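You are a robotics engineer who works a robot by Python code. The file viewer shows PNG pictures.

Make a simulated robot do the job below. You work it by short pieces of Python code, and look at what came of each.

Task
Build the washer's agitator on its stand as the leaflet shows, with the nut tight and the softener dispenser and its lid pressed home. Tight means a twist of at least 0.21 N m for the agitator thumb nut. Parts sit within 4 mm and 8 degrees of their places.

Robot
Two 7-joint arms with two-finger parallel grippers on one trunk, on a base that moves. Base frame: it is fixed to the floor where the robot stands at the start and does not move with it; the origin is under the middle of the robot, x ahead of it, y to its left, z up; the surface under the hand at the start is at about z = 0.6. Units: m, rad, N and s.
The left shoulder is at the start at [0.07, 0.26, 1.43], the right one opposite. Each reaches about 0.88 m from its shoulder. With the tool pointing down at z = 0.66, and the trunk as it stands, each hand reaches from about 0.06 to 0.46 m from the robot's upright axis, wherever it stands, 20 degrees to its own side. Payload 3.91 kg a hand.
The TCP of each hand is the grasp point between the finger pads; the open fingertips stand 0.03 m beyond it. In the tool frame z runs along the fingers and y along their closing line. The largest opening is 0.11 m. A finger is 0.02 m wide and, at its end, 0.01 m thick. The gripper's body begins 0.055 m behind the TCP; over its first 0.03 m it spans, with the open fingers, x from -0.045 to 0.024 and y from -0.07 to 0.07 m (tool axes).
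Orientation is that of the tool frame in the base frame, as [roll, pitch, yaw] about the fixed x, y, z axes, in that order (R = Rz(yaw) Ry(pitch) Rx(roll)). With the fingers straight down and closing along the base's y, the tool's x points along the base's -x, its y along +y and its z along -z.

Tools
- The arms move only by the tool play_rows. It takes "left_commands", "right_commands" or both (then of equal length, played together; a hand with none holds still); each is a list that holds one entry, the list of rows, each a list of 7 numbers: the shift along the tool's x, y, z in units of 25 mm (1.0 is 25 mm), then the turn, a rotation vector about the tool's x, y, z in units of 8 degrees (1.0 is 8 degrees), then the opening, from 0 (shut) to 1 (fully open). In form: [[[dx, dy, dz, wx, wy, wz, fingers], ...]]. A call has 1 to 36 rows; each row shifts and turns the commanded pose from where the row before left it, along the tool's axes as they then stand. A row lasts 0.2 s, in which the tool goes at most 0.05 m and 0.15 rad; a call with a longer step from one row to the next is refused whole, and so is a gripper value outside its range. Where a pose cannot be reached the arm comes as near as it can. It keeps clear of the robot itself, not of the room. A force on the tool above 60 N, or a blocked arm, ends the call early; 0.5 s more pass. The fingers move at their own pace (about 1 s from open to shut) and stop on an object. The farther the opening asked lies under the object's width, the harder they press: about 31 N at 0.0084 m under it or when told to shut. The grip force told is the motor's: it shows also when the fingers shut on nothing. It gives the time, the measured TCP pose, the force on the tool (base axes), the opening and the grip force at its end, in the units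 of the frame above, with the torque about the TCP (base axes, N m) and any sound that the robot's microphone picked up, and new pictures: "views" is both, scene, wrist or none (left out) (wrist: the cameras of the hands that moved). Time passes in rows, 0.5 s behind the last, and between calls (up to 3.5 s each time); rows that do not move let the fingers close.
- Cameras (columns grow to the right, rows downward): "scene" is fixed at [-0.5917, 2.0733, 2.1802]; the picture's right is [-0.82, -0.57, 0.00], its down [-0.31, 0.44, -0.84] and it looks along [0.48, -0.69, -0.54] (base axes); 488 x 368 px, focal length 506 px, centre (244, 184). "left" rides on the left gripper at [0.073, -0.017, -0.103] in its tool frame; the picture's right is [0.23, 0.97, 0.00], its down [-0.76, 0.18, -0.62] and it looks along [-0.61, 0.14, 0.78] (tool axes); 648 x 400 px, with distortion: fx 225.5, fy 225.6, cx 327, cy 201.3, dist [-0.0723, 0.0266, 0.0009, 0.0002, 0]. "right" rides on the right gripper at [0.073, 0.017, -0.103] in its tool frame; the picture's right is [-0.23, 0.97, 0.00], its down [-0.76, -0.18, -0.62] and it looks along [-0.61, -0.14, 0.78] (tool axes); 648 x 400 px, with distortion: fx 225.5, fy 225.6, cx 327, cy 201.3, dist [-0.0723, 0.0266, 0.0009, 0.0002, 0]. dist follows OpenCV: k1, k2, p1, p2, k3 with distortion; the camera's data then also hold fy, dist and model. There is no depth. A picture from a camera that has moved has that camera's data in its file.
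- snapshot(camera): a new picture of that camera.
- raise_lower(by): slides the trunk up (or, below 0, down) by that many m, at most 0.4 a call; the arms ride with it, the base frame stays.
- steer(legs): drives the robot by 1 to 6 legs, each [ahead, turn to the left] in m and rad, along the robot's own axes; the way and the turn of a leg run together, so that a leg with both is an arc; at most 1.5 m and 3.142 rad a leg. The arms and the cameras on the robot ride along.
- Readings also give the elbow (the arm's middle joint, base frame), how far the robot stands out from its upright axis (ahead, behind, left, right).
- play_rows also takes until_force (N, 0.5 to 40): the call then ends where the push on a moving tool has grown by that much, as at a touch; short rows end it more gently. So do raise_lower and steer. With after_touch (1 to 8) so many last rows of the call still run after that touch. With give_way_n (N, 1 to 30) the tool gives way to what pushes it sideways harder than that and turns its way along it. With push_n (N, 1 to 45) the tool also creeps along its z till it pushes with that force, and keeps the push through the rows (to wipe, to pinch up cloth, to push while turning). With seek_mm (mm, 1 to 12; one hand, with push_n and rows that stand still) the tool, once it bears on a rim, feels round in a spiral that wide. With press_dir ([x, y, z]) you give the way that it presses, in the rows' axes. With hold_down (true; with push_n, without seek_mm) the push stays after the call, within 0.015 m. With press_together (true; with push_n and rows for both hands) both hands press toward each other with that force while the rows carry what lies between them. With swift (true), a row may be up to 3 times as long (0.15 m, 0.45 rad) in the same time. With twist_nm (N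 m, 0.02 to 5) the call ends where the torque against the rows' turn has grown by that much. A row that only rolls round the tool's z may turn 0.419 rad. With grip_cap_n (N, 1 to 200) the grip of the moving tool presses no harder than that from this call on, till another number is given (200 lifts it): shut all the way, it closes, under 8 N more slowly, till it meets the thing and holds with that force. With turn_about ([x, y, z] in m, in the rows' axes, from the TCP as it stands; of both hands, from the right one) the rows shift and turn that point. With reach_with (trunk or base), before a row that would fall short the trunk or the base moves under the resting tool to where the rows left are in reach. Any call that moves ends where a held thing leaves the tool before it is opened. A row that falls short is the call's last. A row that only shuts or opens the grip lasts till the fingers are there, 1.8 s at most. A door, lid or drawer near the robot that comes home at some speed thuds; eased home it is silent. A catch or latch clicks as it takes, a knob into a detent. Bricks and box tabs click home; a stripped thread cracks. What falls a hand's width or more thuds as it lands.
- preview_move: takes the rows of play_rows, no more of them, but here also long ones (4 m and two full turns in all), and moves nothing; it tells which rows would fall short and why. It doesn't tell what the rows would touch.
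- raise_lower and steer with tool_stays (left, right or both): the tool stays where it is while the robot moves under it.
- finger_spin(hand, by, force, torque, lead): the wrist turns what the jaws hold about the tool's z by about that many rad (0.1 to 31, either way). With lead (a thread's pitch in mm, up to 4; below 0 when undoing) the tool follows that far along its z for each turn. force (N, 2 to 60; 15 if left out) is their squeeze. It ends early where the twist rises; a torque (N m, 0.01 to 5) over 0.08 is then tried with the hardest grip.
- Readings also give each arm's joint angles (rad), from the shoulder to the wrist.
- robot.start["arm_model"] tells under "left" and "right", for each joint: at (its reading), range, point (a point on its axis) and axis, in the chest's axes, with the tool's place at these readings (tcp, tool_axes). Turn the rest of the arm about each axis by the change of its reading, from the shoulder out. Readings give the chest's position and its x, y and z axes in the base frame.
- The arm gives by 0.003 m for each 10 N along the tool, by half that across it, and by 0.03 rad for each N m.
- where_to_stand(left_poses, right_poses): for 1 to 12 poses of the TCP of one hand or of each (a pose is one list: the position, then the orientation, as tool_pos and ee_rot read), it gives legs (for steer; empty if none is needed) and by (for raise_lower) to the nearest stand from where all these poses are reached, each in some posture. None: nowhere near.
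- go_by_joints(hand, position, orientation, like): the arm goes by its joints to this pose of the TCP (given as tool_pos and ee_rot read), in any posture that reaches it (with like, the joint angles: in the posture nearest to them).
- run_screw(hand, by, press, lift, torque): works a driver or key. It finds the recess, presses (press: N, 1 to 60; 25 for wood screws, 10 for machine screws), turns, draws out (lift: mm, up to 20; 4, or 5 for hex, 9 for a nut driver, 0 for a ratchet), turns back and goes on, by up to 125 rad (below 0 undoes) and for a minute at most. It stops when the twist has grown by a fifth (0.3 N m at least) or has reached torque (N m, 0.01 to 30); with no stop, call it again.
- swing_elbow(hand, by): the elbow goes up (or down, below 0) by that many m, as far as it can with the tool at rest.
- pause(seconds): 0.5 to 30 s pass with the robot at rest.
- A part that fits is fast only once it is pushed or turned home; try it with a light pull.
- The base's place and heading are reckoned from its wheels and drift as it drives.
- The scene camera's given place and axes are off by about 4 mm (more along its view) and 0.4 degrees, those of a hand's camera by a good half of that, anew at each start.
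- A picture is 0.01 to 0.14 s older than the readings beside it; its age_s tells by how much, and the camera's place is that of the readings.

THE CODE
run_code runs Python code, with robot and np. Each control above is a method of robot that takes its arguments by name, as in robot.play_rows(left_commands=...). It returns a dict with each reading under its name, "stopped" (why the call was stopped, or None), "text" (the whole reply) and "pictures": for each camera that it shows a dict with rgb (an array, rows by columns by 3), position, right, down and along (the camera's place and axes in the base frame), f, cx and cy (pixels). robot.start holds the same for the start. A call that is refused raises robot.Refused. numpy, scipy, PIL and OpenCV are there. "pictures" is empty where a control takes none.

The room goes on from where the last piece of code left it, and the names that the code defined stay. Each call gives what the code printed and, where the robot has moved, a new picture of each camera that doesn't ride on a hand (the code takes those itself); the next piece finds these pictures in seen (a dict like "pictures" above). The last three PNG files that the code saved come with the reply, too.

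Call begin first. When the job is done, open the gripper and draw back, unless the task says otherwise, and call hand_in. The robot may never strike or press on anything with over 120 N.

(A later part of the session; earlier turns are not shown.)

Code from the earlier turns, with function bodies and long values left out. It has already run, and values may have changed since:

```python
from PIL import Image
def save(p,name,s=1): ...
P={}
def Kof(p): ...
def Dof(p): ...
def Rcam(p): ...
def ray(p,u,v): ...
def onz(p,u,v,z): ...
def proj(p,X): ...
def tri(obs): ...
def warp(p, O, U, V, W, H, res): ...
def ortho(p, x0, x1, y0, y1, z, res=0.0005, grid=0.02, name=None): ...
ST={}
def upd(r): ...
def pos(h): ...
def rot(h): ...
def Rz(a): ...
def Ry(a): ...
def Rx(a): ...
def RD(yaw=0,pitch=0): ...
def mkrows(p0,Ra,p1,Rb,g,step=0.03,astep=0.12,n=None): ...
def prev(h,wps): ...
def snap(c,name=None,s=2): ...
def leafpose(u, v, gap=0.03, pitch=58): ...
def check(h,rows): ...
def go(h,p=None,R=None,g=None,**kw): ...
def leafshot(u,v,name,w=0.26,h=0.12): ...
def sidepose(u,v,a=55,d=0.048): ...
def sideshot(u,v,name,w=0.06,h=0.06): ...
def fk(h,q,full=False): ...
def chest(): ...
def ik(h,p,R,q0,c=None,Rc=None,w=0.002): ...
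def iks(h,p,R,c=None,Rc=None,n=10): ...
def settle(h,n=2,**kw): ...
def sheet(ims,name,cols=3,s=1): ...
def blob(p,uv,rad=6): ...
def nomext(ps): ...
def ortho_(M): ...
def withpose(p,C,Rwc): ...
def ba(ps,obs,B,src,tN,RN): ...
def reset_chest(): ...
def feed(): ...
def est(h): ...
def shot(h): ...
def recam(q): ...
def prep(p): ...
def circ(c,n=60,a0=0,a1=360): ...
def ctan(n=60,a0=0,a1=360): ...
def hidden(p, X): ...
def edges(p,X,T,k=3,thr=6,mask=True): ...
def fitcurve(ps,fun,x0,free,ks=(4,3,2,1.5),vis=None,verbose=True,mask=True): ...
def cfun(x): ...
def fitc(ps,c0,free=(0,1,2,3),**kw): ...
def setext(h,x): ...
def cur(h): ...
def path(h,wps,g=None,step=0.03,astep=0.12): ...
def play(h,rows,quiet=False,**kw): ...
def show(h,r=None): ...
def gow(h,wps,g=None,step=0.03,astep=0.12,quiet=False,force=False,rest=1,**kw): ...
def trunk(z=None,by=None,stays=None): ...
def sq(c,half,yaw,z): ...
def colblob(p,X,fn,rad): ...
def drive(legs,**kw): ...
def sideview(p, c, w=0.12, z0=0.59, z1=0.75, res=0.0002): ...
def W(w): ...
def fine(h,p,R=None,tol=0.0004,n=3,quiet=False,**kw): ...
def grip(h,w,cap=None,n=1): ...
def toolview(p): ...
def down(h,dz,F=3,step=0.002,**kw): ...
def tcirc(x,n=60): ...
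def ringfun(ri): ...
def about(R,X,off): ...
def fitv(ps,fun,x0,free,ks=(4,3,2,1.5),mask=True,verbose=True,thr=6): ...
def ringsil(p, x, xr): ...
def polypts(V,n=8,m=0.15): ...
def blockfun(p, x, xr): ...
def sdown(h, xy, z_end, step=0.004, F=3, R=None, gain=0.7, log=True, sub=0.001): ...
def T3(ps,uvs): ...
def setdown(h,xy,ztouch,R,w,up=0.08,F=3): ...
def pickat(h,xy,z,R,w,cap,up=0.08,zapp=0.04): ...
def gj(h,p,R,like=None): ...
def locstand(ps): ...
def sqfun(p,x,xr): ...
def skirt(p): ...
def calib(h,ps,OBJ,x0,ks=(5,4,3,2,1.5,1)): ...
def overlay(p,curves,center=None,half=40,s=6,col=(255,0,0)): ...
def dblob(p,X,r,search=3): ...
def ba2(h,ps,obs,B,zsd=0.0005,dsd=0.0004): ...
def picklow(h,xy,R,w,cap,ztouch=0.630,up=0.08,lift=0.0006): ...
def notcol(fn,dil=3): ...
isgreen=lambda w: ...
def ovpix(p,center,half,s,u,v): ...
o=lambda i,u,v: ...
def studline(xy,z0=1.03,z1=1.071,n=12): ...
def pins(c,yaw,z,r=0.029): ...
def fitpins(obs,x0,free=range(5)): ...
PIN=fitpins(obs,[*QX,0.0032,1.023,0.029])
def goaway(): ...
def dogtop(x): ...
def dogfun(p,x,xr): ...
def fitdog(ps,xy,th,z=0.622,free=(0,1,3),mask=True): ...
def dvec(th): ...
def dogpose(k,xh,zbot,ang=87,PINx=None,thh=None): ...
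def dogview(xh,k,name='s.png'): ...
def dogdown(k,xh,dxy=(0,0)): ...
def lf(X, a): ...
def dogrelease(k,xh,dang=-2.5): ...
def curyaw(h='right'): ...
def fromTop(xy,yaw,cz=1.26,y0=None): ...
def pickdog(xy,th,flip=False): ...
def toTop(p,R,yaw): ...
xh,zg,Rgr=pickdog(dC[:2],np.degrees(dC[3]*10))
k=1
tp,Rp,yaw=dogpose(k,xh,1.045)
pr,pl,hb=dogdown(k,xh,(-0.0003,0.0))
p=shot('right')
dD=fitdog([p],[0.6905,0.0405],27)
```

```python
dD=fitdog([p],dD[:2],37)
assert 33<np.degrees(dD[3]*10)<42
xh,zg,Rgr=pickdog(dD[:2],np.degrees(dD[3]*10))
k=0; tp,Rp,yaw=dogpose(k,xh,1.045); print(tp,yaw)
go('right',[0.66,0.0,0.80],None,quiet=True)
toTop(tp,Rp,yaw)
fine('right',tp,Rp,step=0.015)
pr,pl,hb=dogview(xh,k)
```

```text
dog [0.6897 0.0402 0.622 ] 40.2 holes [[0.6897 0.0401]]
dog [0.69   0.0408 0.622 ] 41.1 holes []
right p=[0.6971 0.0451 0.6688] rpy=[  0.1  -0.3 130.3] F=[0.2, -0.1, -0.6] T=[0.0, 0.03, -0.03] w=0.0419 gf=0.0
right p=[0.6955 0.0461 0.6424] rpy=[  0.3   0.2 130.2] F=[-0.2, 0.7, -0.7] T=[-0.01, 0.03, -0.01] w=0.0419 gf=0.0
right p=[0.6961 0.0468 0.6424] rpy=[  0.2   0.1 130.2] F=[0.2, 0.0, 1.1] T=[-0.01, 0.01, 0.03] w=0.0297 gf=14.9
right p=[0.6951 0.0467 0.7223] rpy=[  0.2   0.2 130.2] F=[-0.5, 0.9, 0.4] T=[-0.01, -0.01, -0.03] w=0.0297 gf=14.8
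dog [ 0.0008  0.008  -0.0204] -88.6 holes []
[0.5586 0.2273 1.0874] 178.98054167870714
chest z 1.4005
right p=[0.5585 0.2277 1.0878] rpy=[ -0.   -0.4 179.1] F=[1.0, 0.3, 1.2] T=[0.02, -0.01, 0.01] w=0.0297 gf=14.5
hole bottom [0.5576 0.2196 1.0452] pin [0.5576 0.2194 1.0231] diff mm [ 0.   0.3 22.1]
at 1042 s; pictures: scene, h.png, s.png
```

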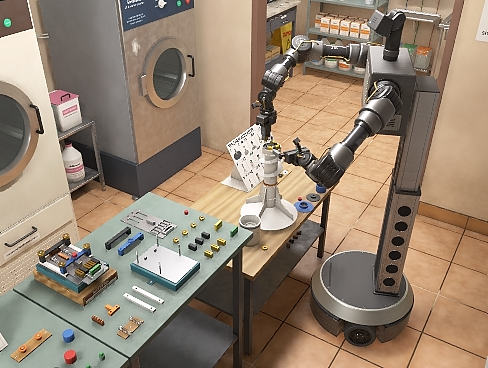

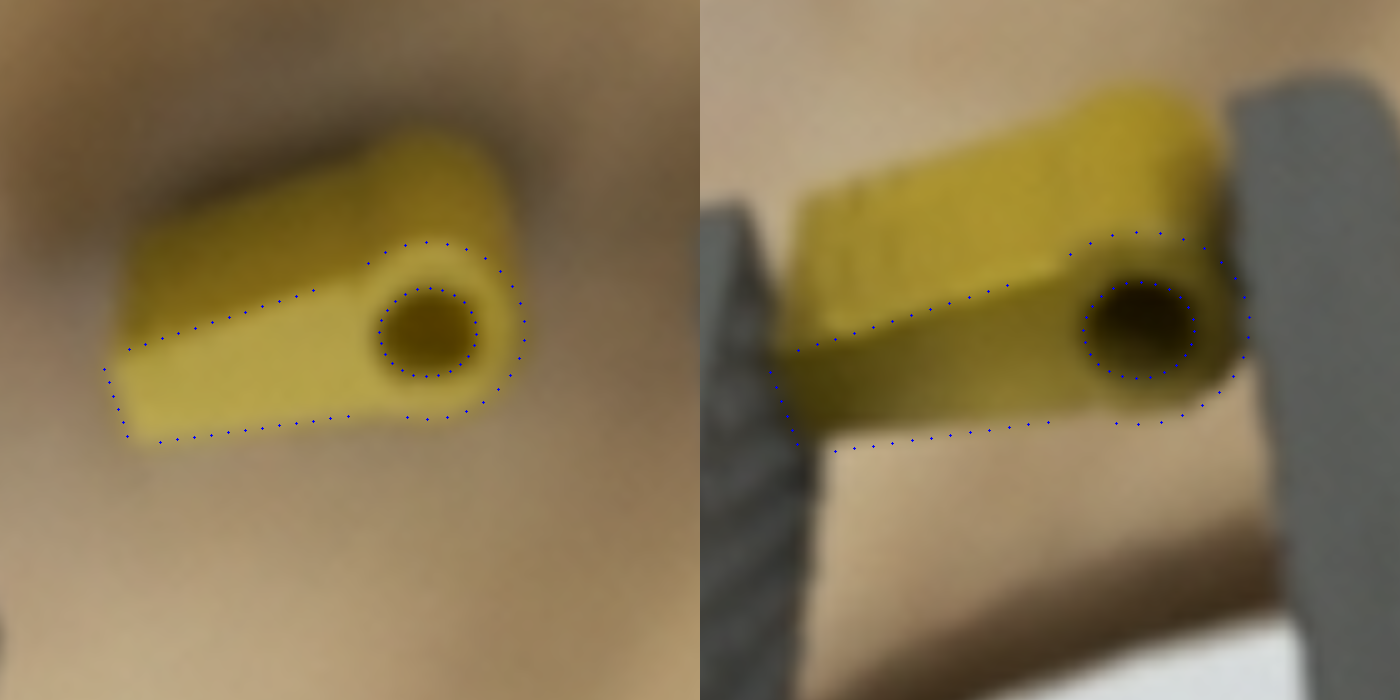

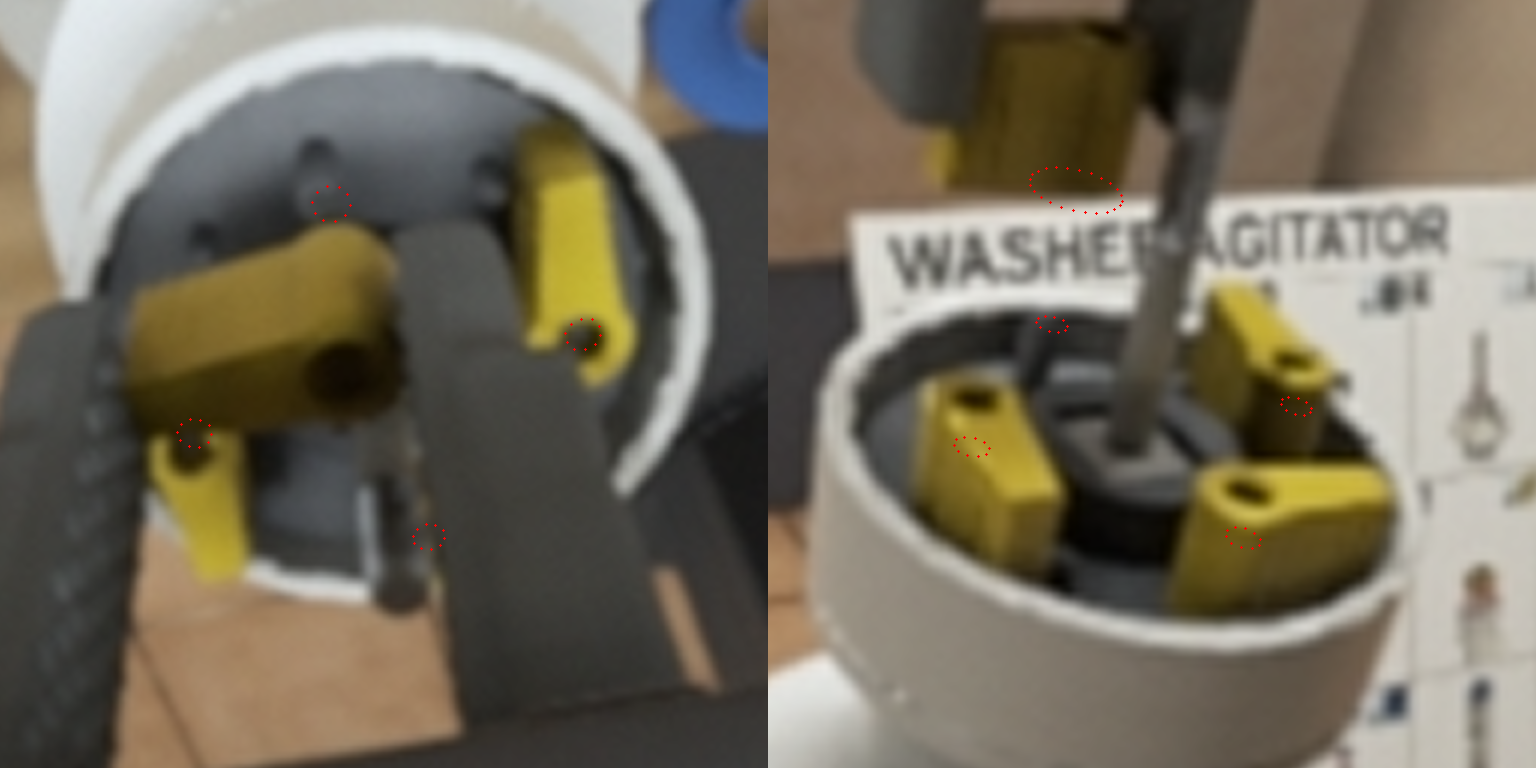

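```python
PIN[0]+=0.0007; PIN[1]+=0.0019
tp,Rp,yaw=dogpose(k,xh,1.045)
fine('right',tp,Rp,tol=0.0003)
pr,pl,hb=dogview(xh,k)
```

```text
right p=[0.5585 0.229  1.0881] rpy=[ -0.3   0.  179.1] F=[0.6, -0.5, 0.0] T=[-0.03, 0.01, -0.01] w=0.0297 gf=15.4
hole bottom [0.5577 0.2212 1.0454] pin [0.5583 0.2213 1.0231] diff mm [-0.6 -0.1 22.3]
at 1045 s; pictures: scene, s.png
```

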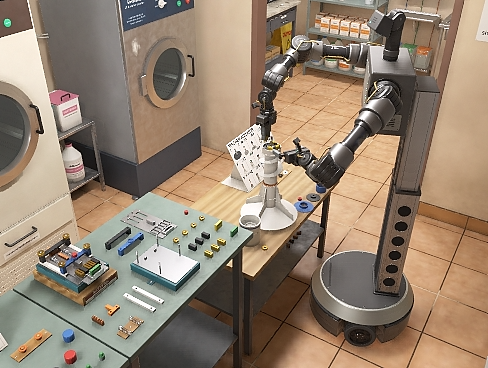

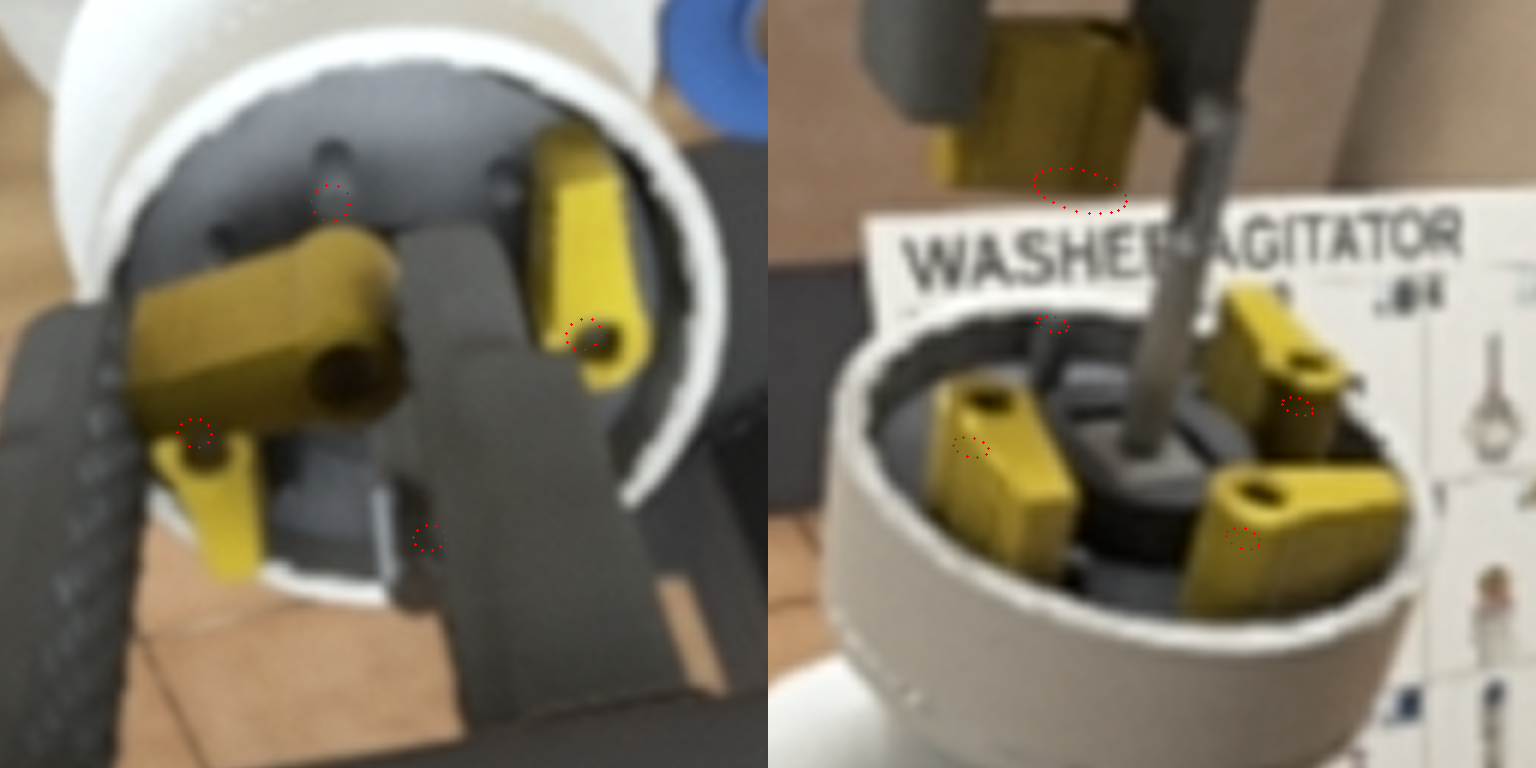

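```python
pr,pl,hb=dogdown(k,xh,(0.0002,0.0))
if hb[2]<1.0105:
    p,x=dogrelease(k,xh,-2.0)
    go('right',[*PIN[:2],1.10],RD(135),g=1.0,quiet=True,rest=3); p1=shot('right')
    go('right',[*PIN[:2],1.10],RD(225),quiet=True,rest=2); p2=shot('right')
    Pn=pins(PIN,PIN[2]*1000,PIN[3],PIN[4]); ds=[fitdog([p1,p2],Pn[j,:2],3+90*j+85,z=1.030) for j in range(4)]
    cen=np.mean([d[:2] for d in ds],0); print(cen)
    for d in ds:
        ph=np.degrees(np.arctan2(*(d[:2]-cen)[::-1])); print(ph.round(1),((np.degrees(d[3]*10)-ph)%360).round(1),np.linalg.norm(d[:2]-cen).round(4))
    sheet([overlay(q,[dogtop(d)[0] for d in ds],half=56,s=6.5,col=(0,0,255)) for q in (p1,p2)],'h.png')
```

```text
right p=[0.5598 0.2292 1.0685] rpy=[  0.1  -0.1 178.9] F=[-0.2, 0.4, 1.2] T=[-0.02, -0.01, 0.02] w=0.0297 gf=14.9
right p=[0.5595 0.2285 1.0611] rpy=[  0.   -0.1 178.8] F=[-1.1, 0.4, 0.4] T=[0.01, -0.01, 0.0] w=0.0297 gf=15.2
right p=[0.5598 0.2286 1.0492] rpy=[  0.2   0.  178.9] F=[-0.4, -0.3, 0.5] T=[-0.03, 0.01, 0.01] w=0.0297 gf=15.0 STOP:stopped in row 13 (right hand): the force on the tool changed by as much as was asked; the commanded pose now lies on the row's line, as far along as the tool got | stopped in row 13 (right hand): the force on the tool changed by as much as was asked; the commanded pose now lies on the row's line, as far along as the tool got
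hole bottom [0.5589 0.2206 1.0067] pin [0.5583 0.2213 1.0231] diff mm [  0.6  -0.6 -16.4]
right p=[0.5598 0.2279 1.049 ] rpy=[  0.2  -0.  176.7] F=[0.1, -0.1, -0.5] T=[-0.02, -0.04, 0.0] w=0.0390 gf=0.1
dog [0.5569 0.2208 1.03  ] 79.4 holes [[0.557  0.2207]]
angle from radial 76.4 offset mm [-1.4 -0.5]
dog [0.5587 0.2209 1.03  ] 87.0 holes [[0.5587 0.2208]
 [0.5587 0.221 ]]
dog [0.5286 0.2464 1.03  ] 177.8 holes [[0.5284 0.2464]
 [0.5286 0.2464]]
dog [0.5018 0.2163 1.03  ] 266.5 holes [[0.5018 0.2162]
 [0.5015 0.2178]]
dog [0.5333 0.1898 1.03  ] 358.2 holes [[0.5333 0.1898]
 [0.5336 0.1904]]
[0.5306 0.2184]
5.1 82.0 0.0282
94.1 83.6 0.0281
-176.0 82.5 0.0289
-84.5 82.7 0.0287
at 1063 s; pictures: scene, s.png, h.png
```

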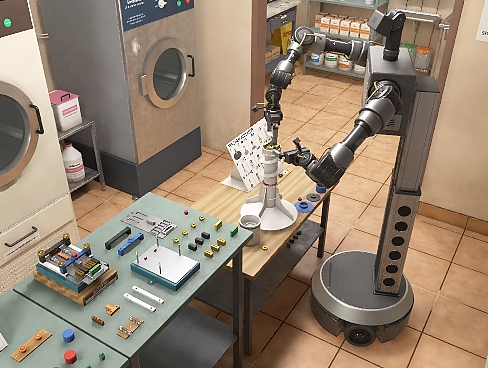

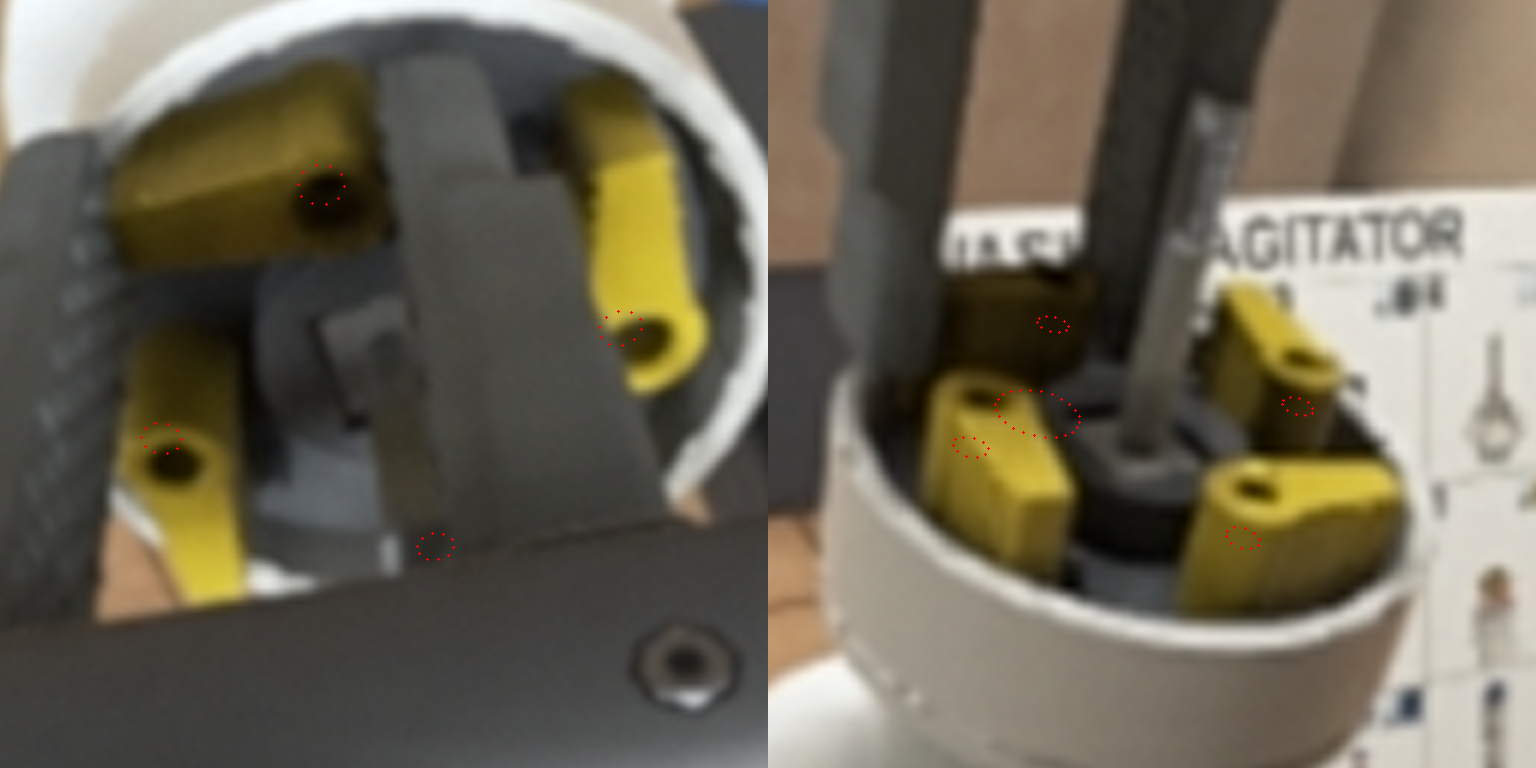

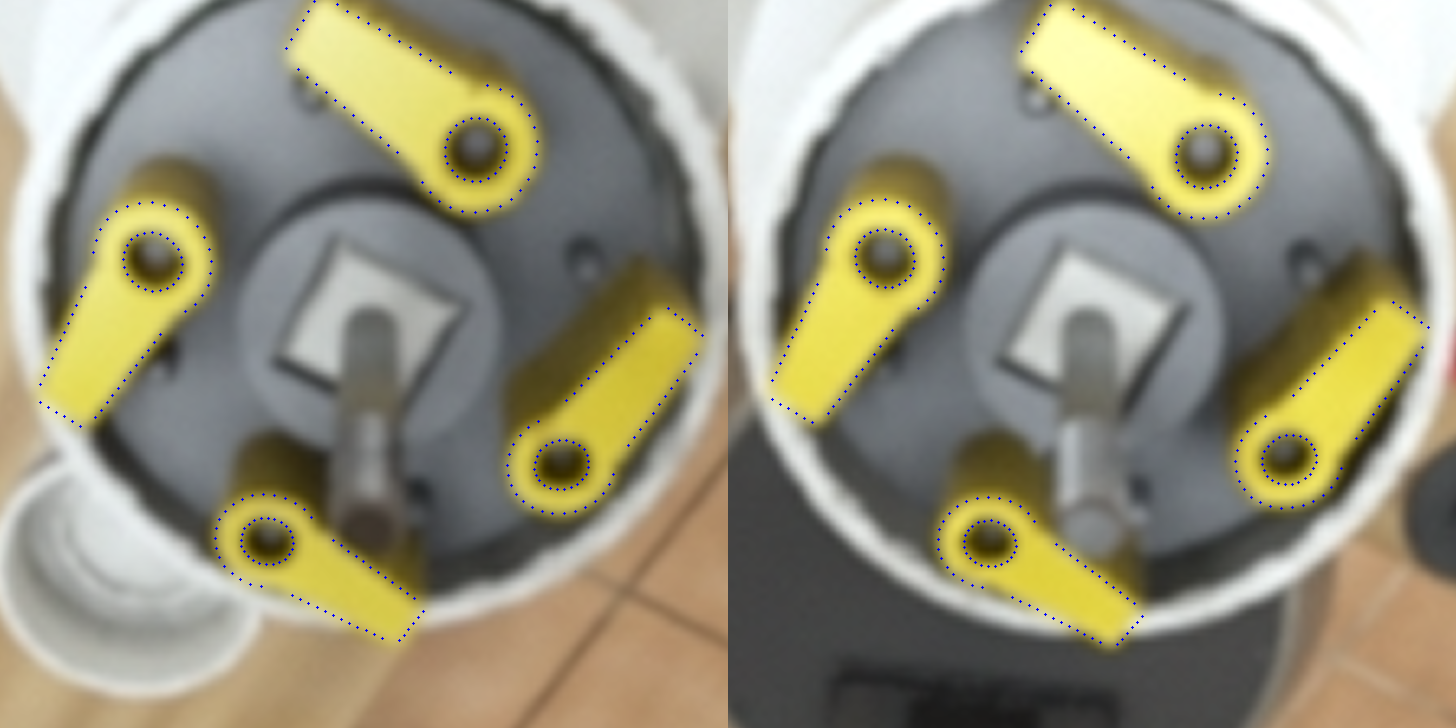

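```python
show('left'); show('right')
```

```text
left p=[0.3938 0.2958 1.0734] rpy=[ -0.2  80.  149.6] F=[0.3, -0.2, 0.0] T=[0.02, 0.01, -0.01] w=0.1099 gf=0.0
right p=[0.5283 0.22   1.0996] rpy=[  -0.2    0.1 -134.8] F=[0.5, -0.7, 0.9] T=[0.02, -0.03, -0.03] w=0.1100 gf=0.0
at 1063 s; pictures: none, as the robot has not moved
```

```python
a=shot('right'); b=shot('left'); s=robot.snapshot(camera='scene')
Image.fromarray(np.asarray(a['rgb']).astype(np.uint8)).resize((1296,800),Image.BICUBIC).save('a.png')
Image.fromarray(np.asarray(b['rgb']).astype(np.uint8)).resize((1296,800),Image.BICUBIC).save('b.png')
Image.fromarray(np.asarray(s['pictures']['scene']['rgb']).astype(np.uint8)).resize((976,736),Image.BICUBIC).save('c.png')
import os; print([f for f in os.listdir('.')])
```

```text
['s10.png', 'l1.png', 'now.json', '.link', 'l2.png', '.new', 'l6.png', 'a.png', 'l3.png', '.mark', 'sv0.png', 'c.png', 's.png', 'h.png', 'scene.png', 'w.png', 'sv1.png', 's8.png', '.shown', 's2.png', 'sv3.png', 'lf0.png', 'ls1.png', 'printed.txt', 'l4.png', 'left.png', 'pics', 'l5.png', 'o.png', 'sv2.png', 'b.png', 'right.png']
at 1063 s; pictures: a.png, b.png, c.png
```

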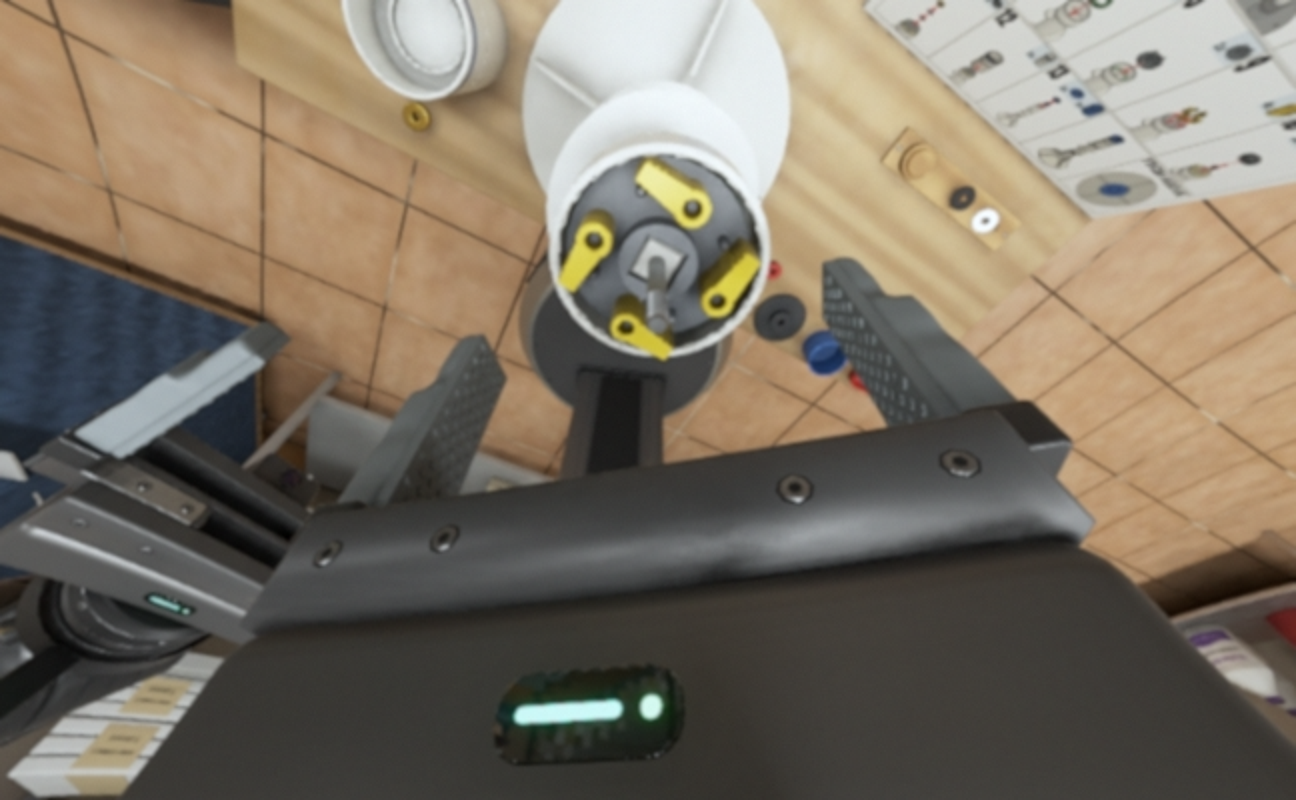

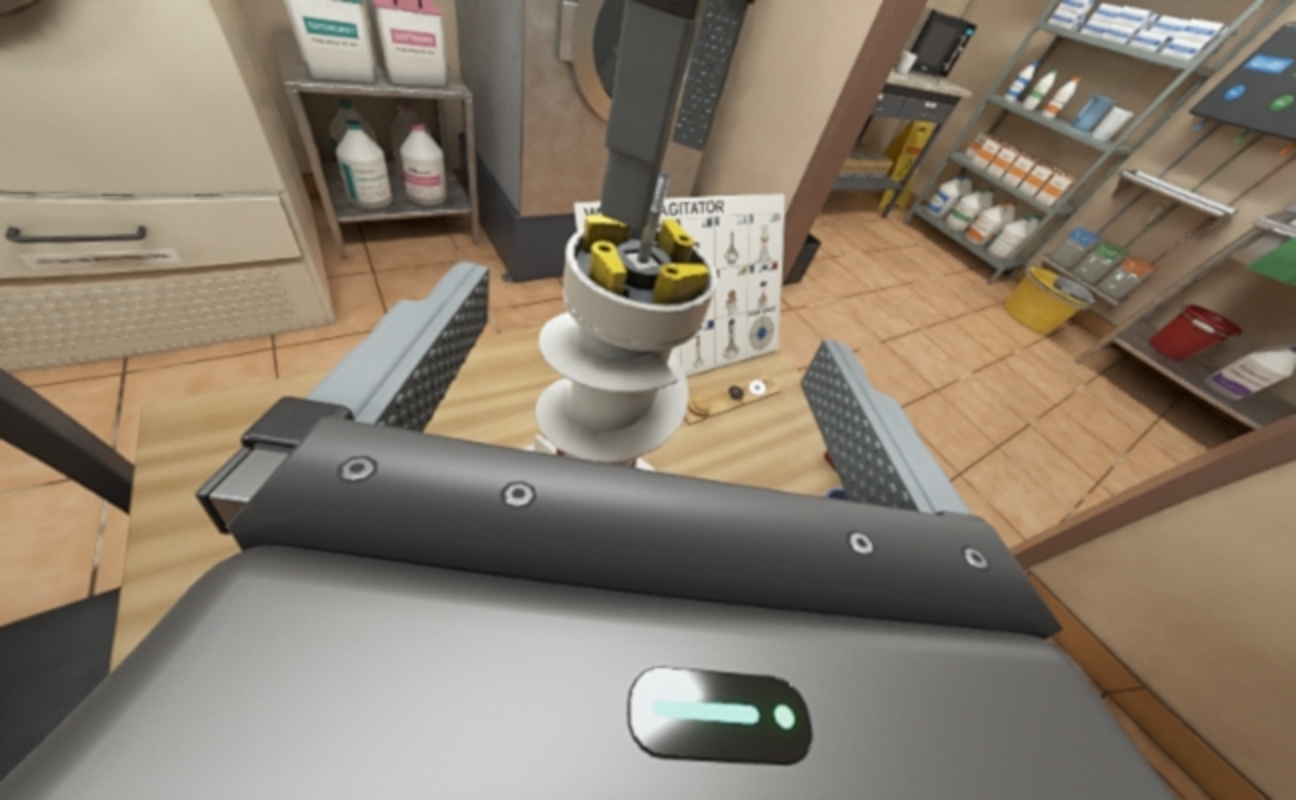

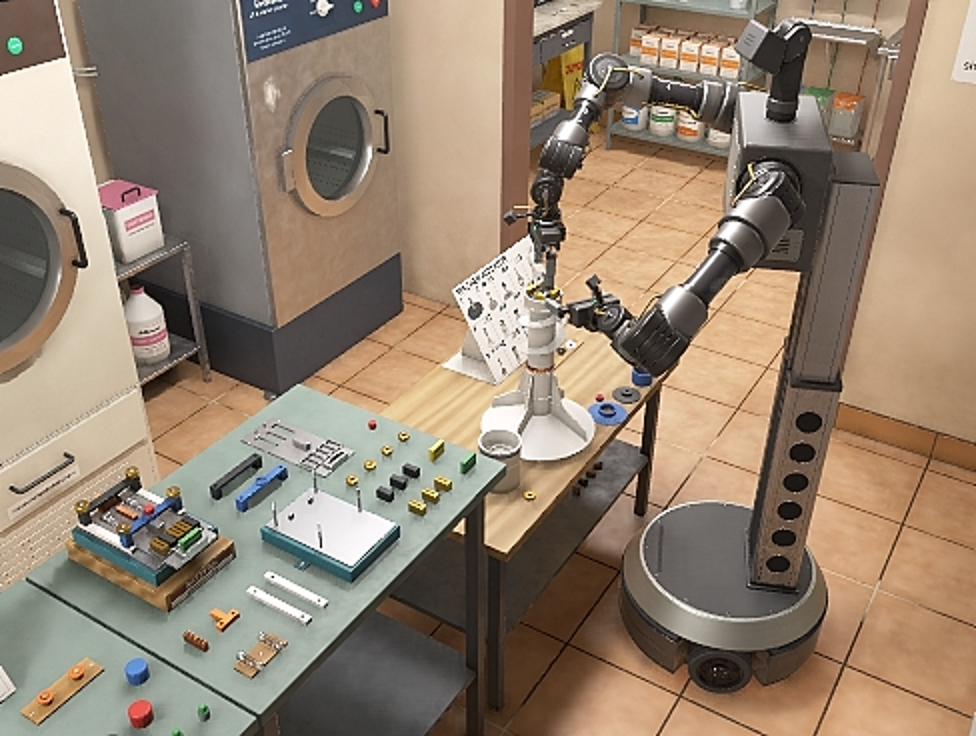

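```python
print(os.getcwd())
for f in ['l1.png','l2.png','l3.png','l4.png','l5.png','l6.png','lf0.png','ls1.png','s10.png','s8.png']:
    print(f,Image.open(f).size)
print(list(P.keys()))
sheet([Image.open(f).convert('RGB').resize((648,400)) for f in ['l1.png','l2.png','l3.png','l4.png','l5.png','l6.png']],'a.png',cols=2)
Image.open('lf0.png').save('b.png'); Image.open('s10.png').save('c.png')
```

```text
/workdir/runs/start0
l1.png (1300, 600)
l2.png (1300, 600)
l3.png (1300, 600)
l4.png (1300, 600)
l5.png (1300, 600)
l6.png (1300, 600)
lf0.png (1296, 800)
ls1.png (1296, 800)
s10.png (749, 749)
s8.png (749, 749)
['scene', 'left', 'right', 'lf0', 'sv0', 'sv1', 'l1', 'l2', 'l3', 'l4', 'l5', 'l6', 'ls1', 's10', 's8', 'sv2', 'sv3', 'closed']
at 1063 s; pictures: a.png, b.png, c.png
```

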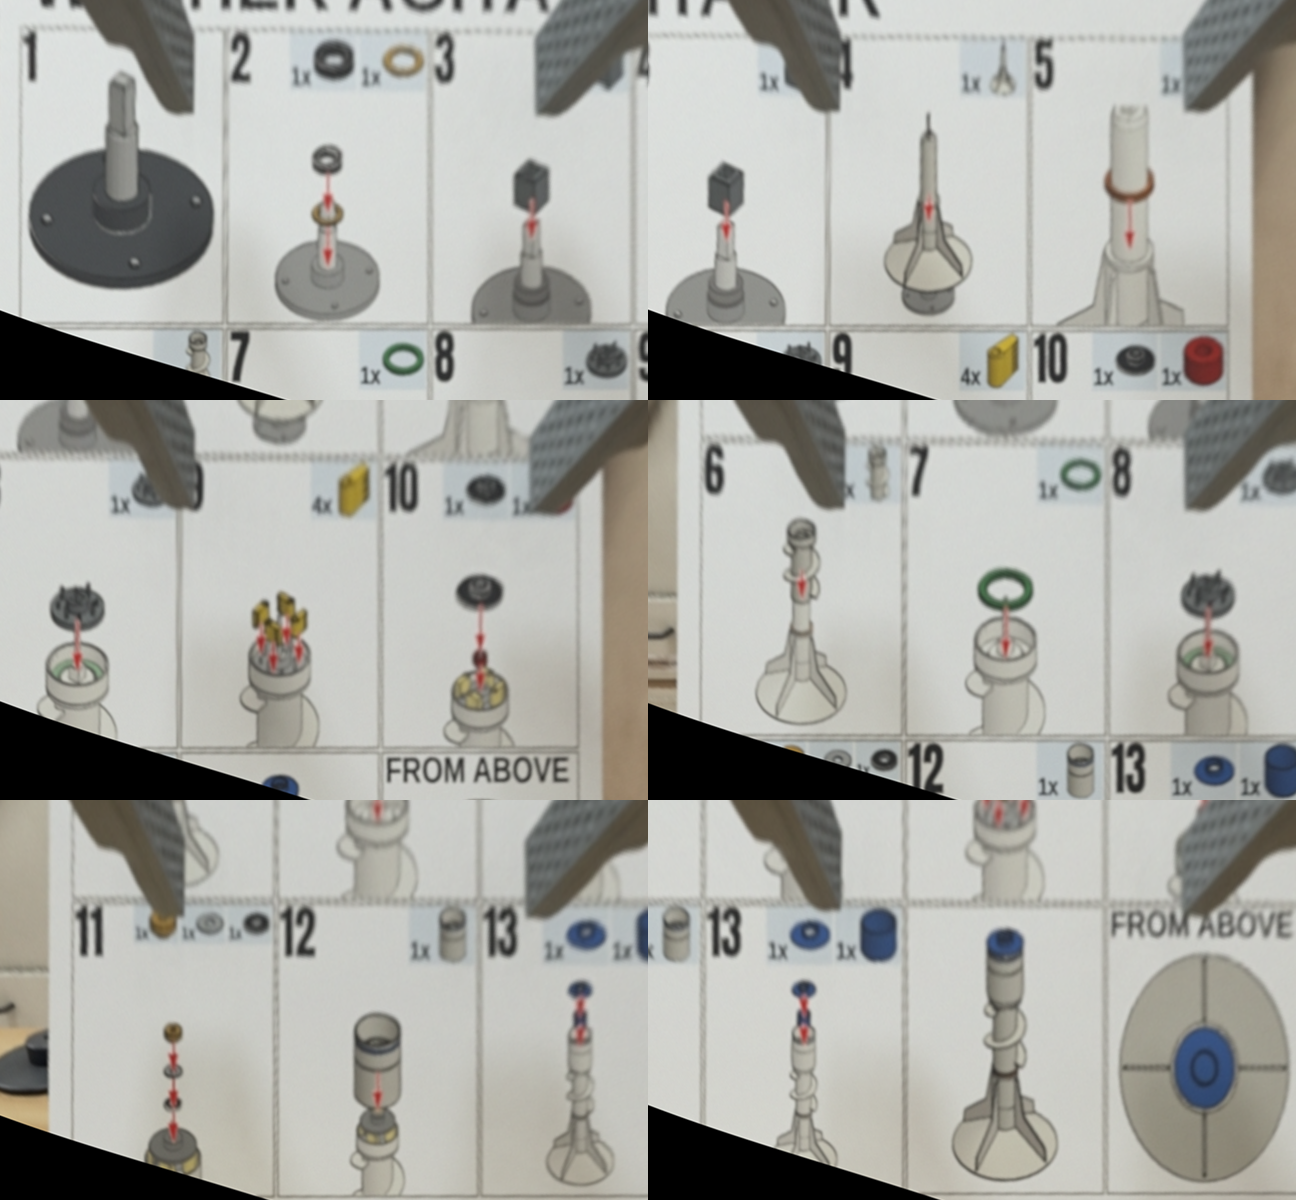

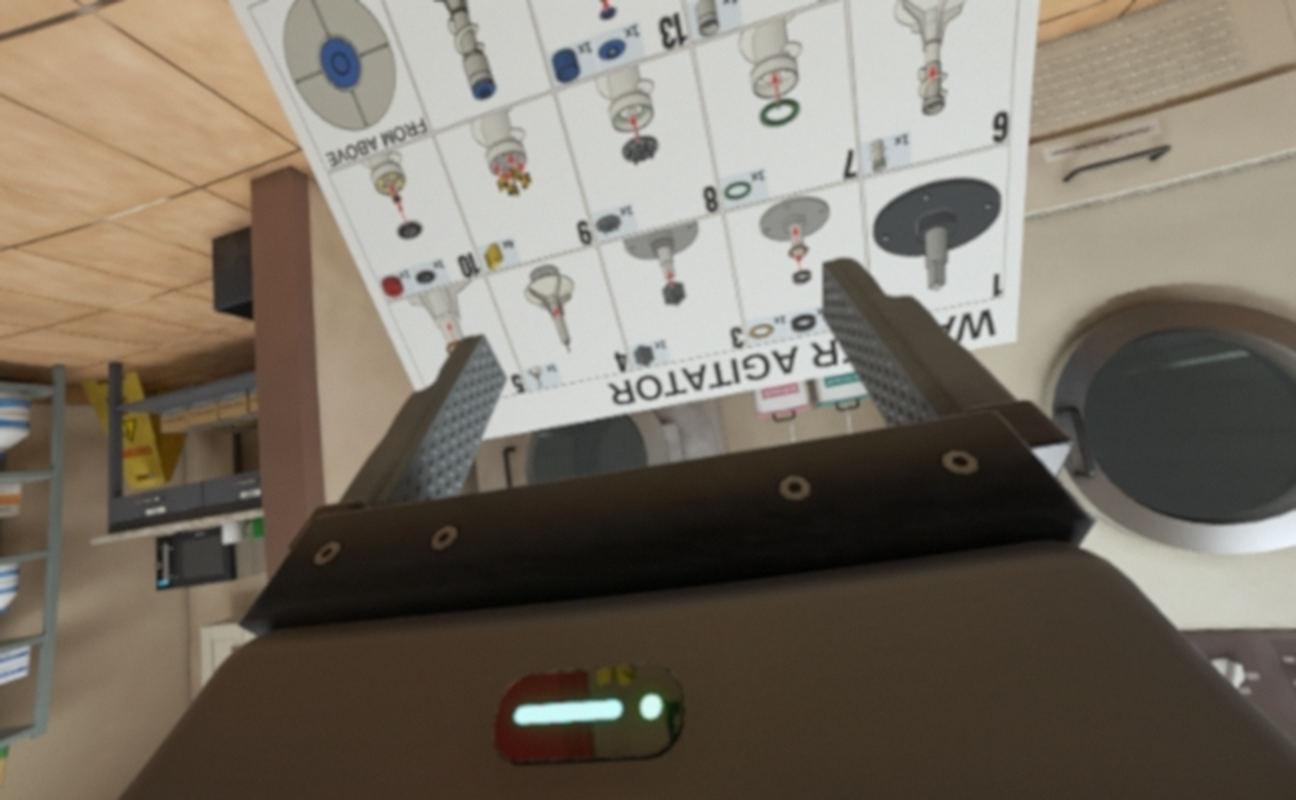

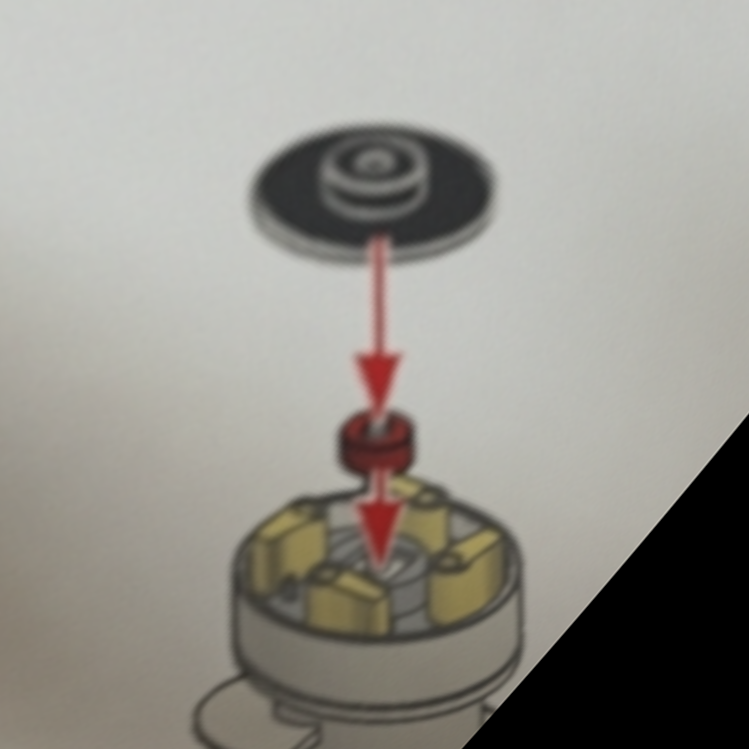

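```python
fromTop((0.4723,-0.009),135)
go('right',[0.4723,-0.009,0.68],RD(135),g=W(0.05),rest=3)
a=shot('right'); save(a,'a.png',2)
c=fitv([a],ringsil,[0.4723,-0.009,0.611,0.012,0.0047,0.011],[0,1])
Image.fromarray(overlay(a,[ringsil(a,c,c)[0]],half=40,s=8)).save('b.png')
```

```text
chest z 1.2607
right p=[ 0.4739 -0.011   0.6777] rpy=[  0.2   0.3 134.7] F=[0.1, 0.5, 0.2] T=[0.0, 0.0, -0.01] w=0.0771 gf=0.2
fit [ 0.4717 -0.0098  0.611   0.012   0.0047  0.011 ] n 101 med 0.2 inl 0.91
at 1076 s; pictures: scene, a.png, b.png
```

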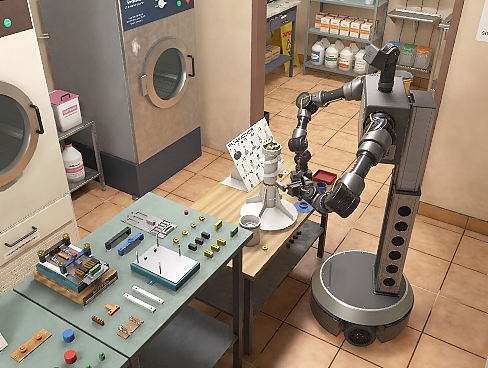

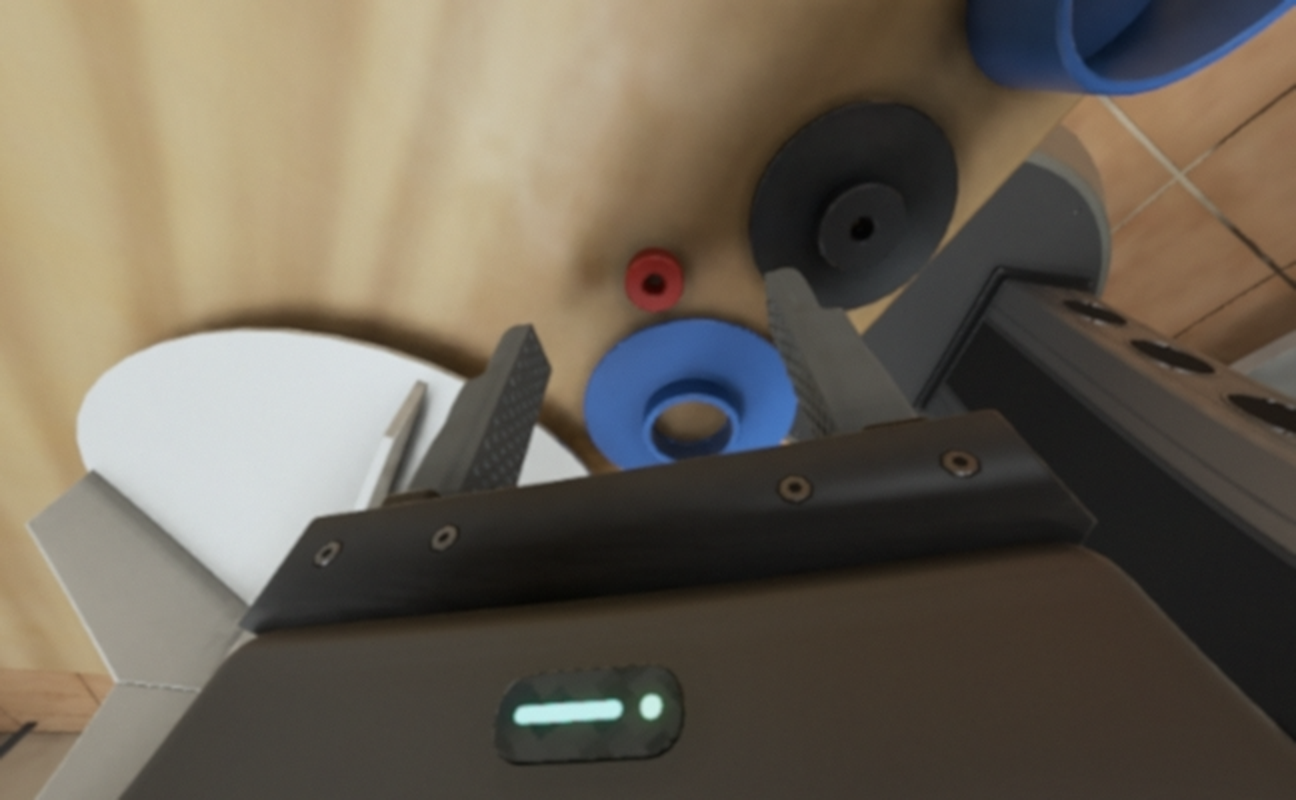

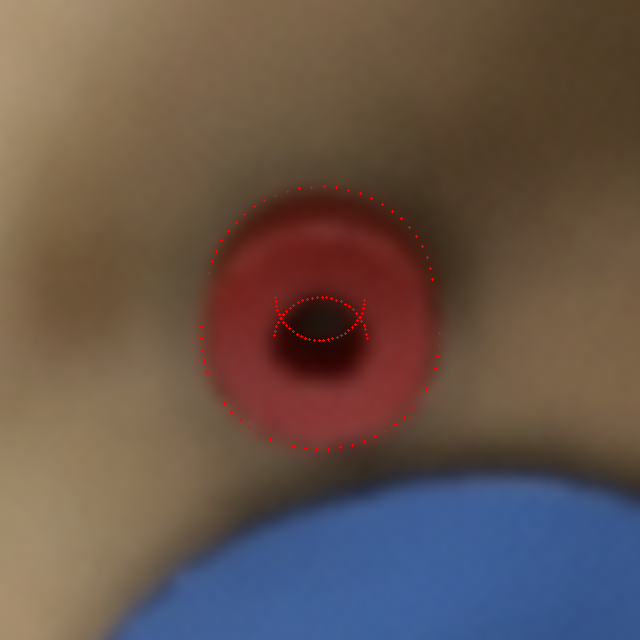

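```python
grip('right',0.036)
zg=picklow('right',(0.4717,-0.0098),RD(135),0.036,15,up=0.06,lift=0.0015)
print(zg)
a=shot('right'); t=toolview(a)
zt=0.611-zg
c=fitv([t],ringsil,[0,0,zt,0.012,0.0047,0.011],[0,1])
c2=fitc([t],[c[0],c[1],zt,0.0047],free=(0,1))
sheet([overlay(t,[ringsil(t,c,c)[0]],half=40,s=8),overlay(t,[circ(c2),circ([c2[0],c2[1],c2[2],0.012])],half=40,s=8)],'b.png',cols=2); save(a,'a.png',2)
```

```text
right p=[ 0.4738 -0.0102  0.6784] rpy=[  0.1   0.3 134.7] F=[-0.1, -0.4, 0.2] T=[-0.03, 0.02, 0.02] w=0.0357 gf=0.0
right p=[ 0.471  -0.0099  0.6294] rpy=[  0.1  -0.2 134.8] F=[1.1, 0.0, 0.3] T=[-0.02, 0.04, 0.03] w=0.0357 gf=0.0 STOP:stopped in row 8 (right hand): the force on the tool changed by as much as was asked; the commanded pose now lies on the row's line, as far along as the tool got | stopped in row 8 (right hand): the force on the tool changed by as much as was asked; the commanded pose now lies on the row's line, as far along as the tool got
right p=[ 0.4713 -0.0091  0.6304] rpy=[  0.1  -0.2 134.8] F=[-0.4, 0.5, 0.5] T=[-0.01, 0.01, -0.02] w=0.0357 gf=0.1
right p=[ 0.4717 -0.0092  0.6302] rpy=[  0.1  -0.2 134.8] F=[-0.4, -0.5, 0.6] T=[-0.02, -0.01, 0.0] w=0.0222 gf=13.9
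right p=[ 0.4699 -0.0096  0.6912] rpy=[  0.1  -0.3 134.8] F=[-1.0, 0.0, 0.0] T=[-0.03, -0.02, 0.04] w=0.0222 gf=13.8
0.6302072814425395
fit [-0.     -0.0001 -0.0192  0.012   0.0047  0.011 ] n 83 med 0.31 inl 0.55
fit [-0.0006  0.0002 -0.0192  0.0047] n 44 med 0.14 inl 0.84
at 1091 s; pictures: scene, b.png, a.png
```

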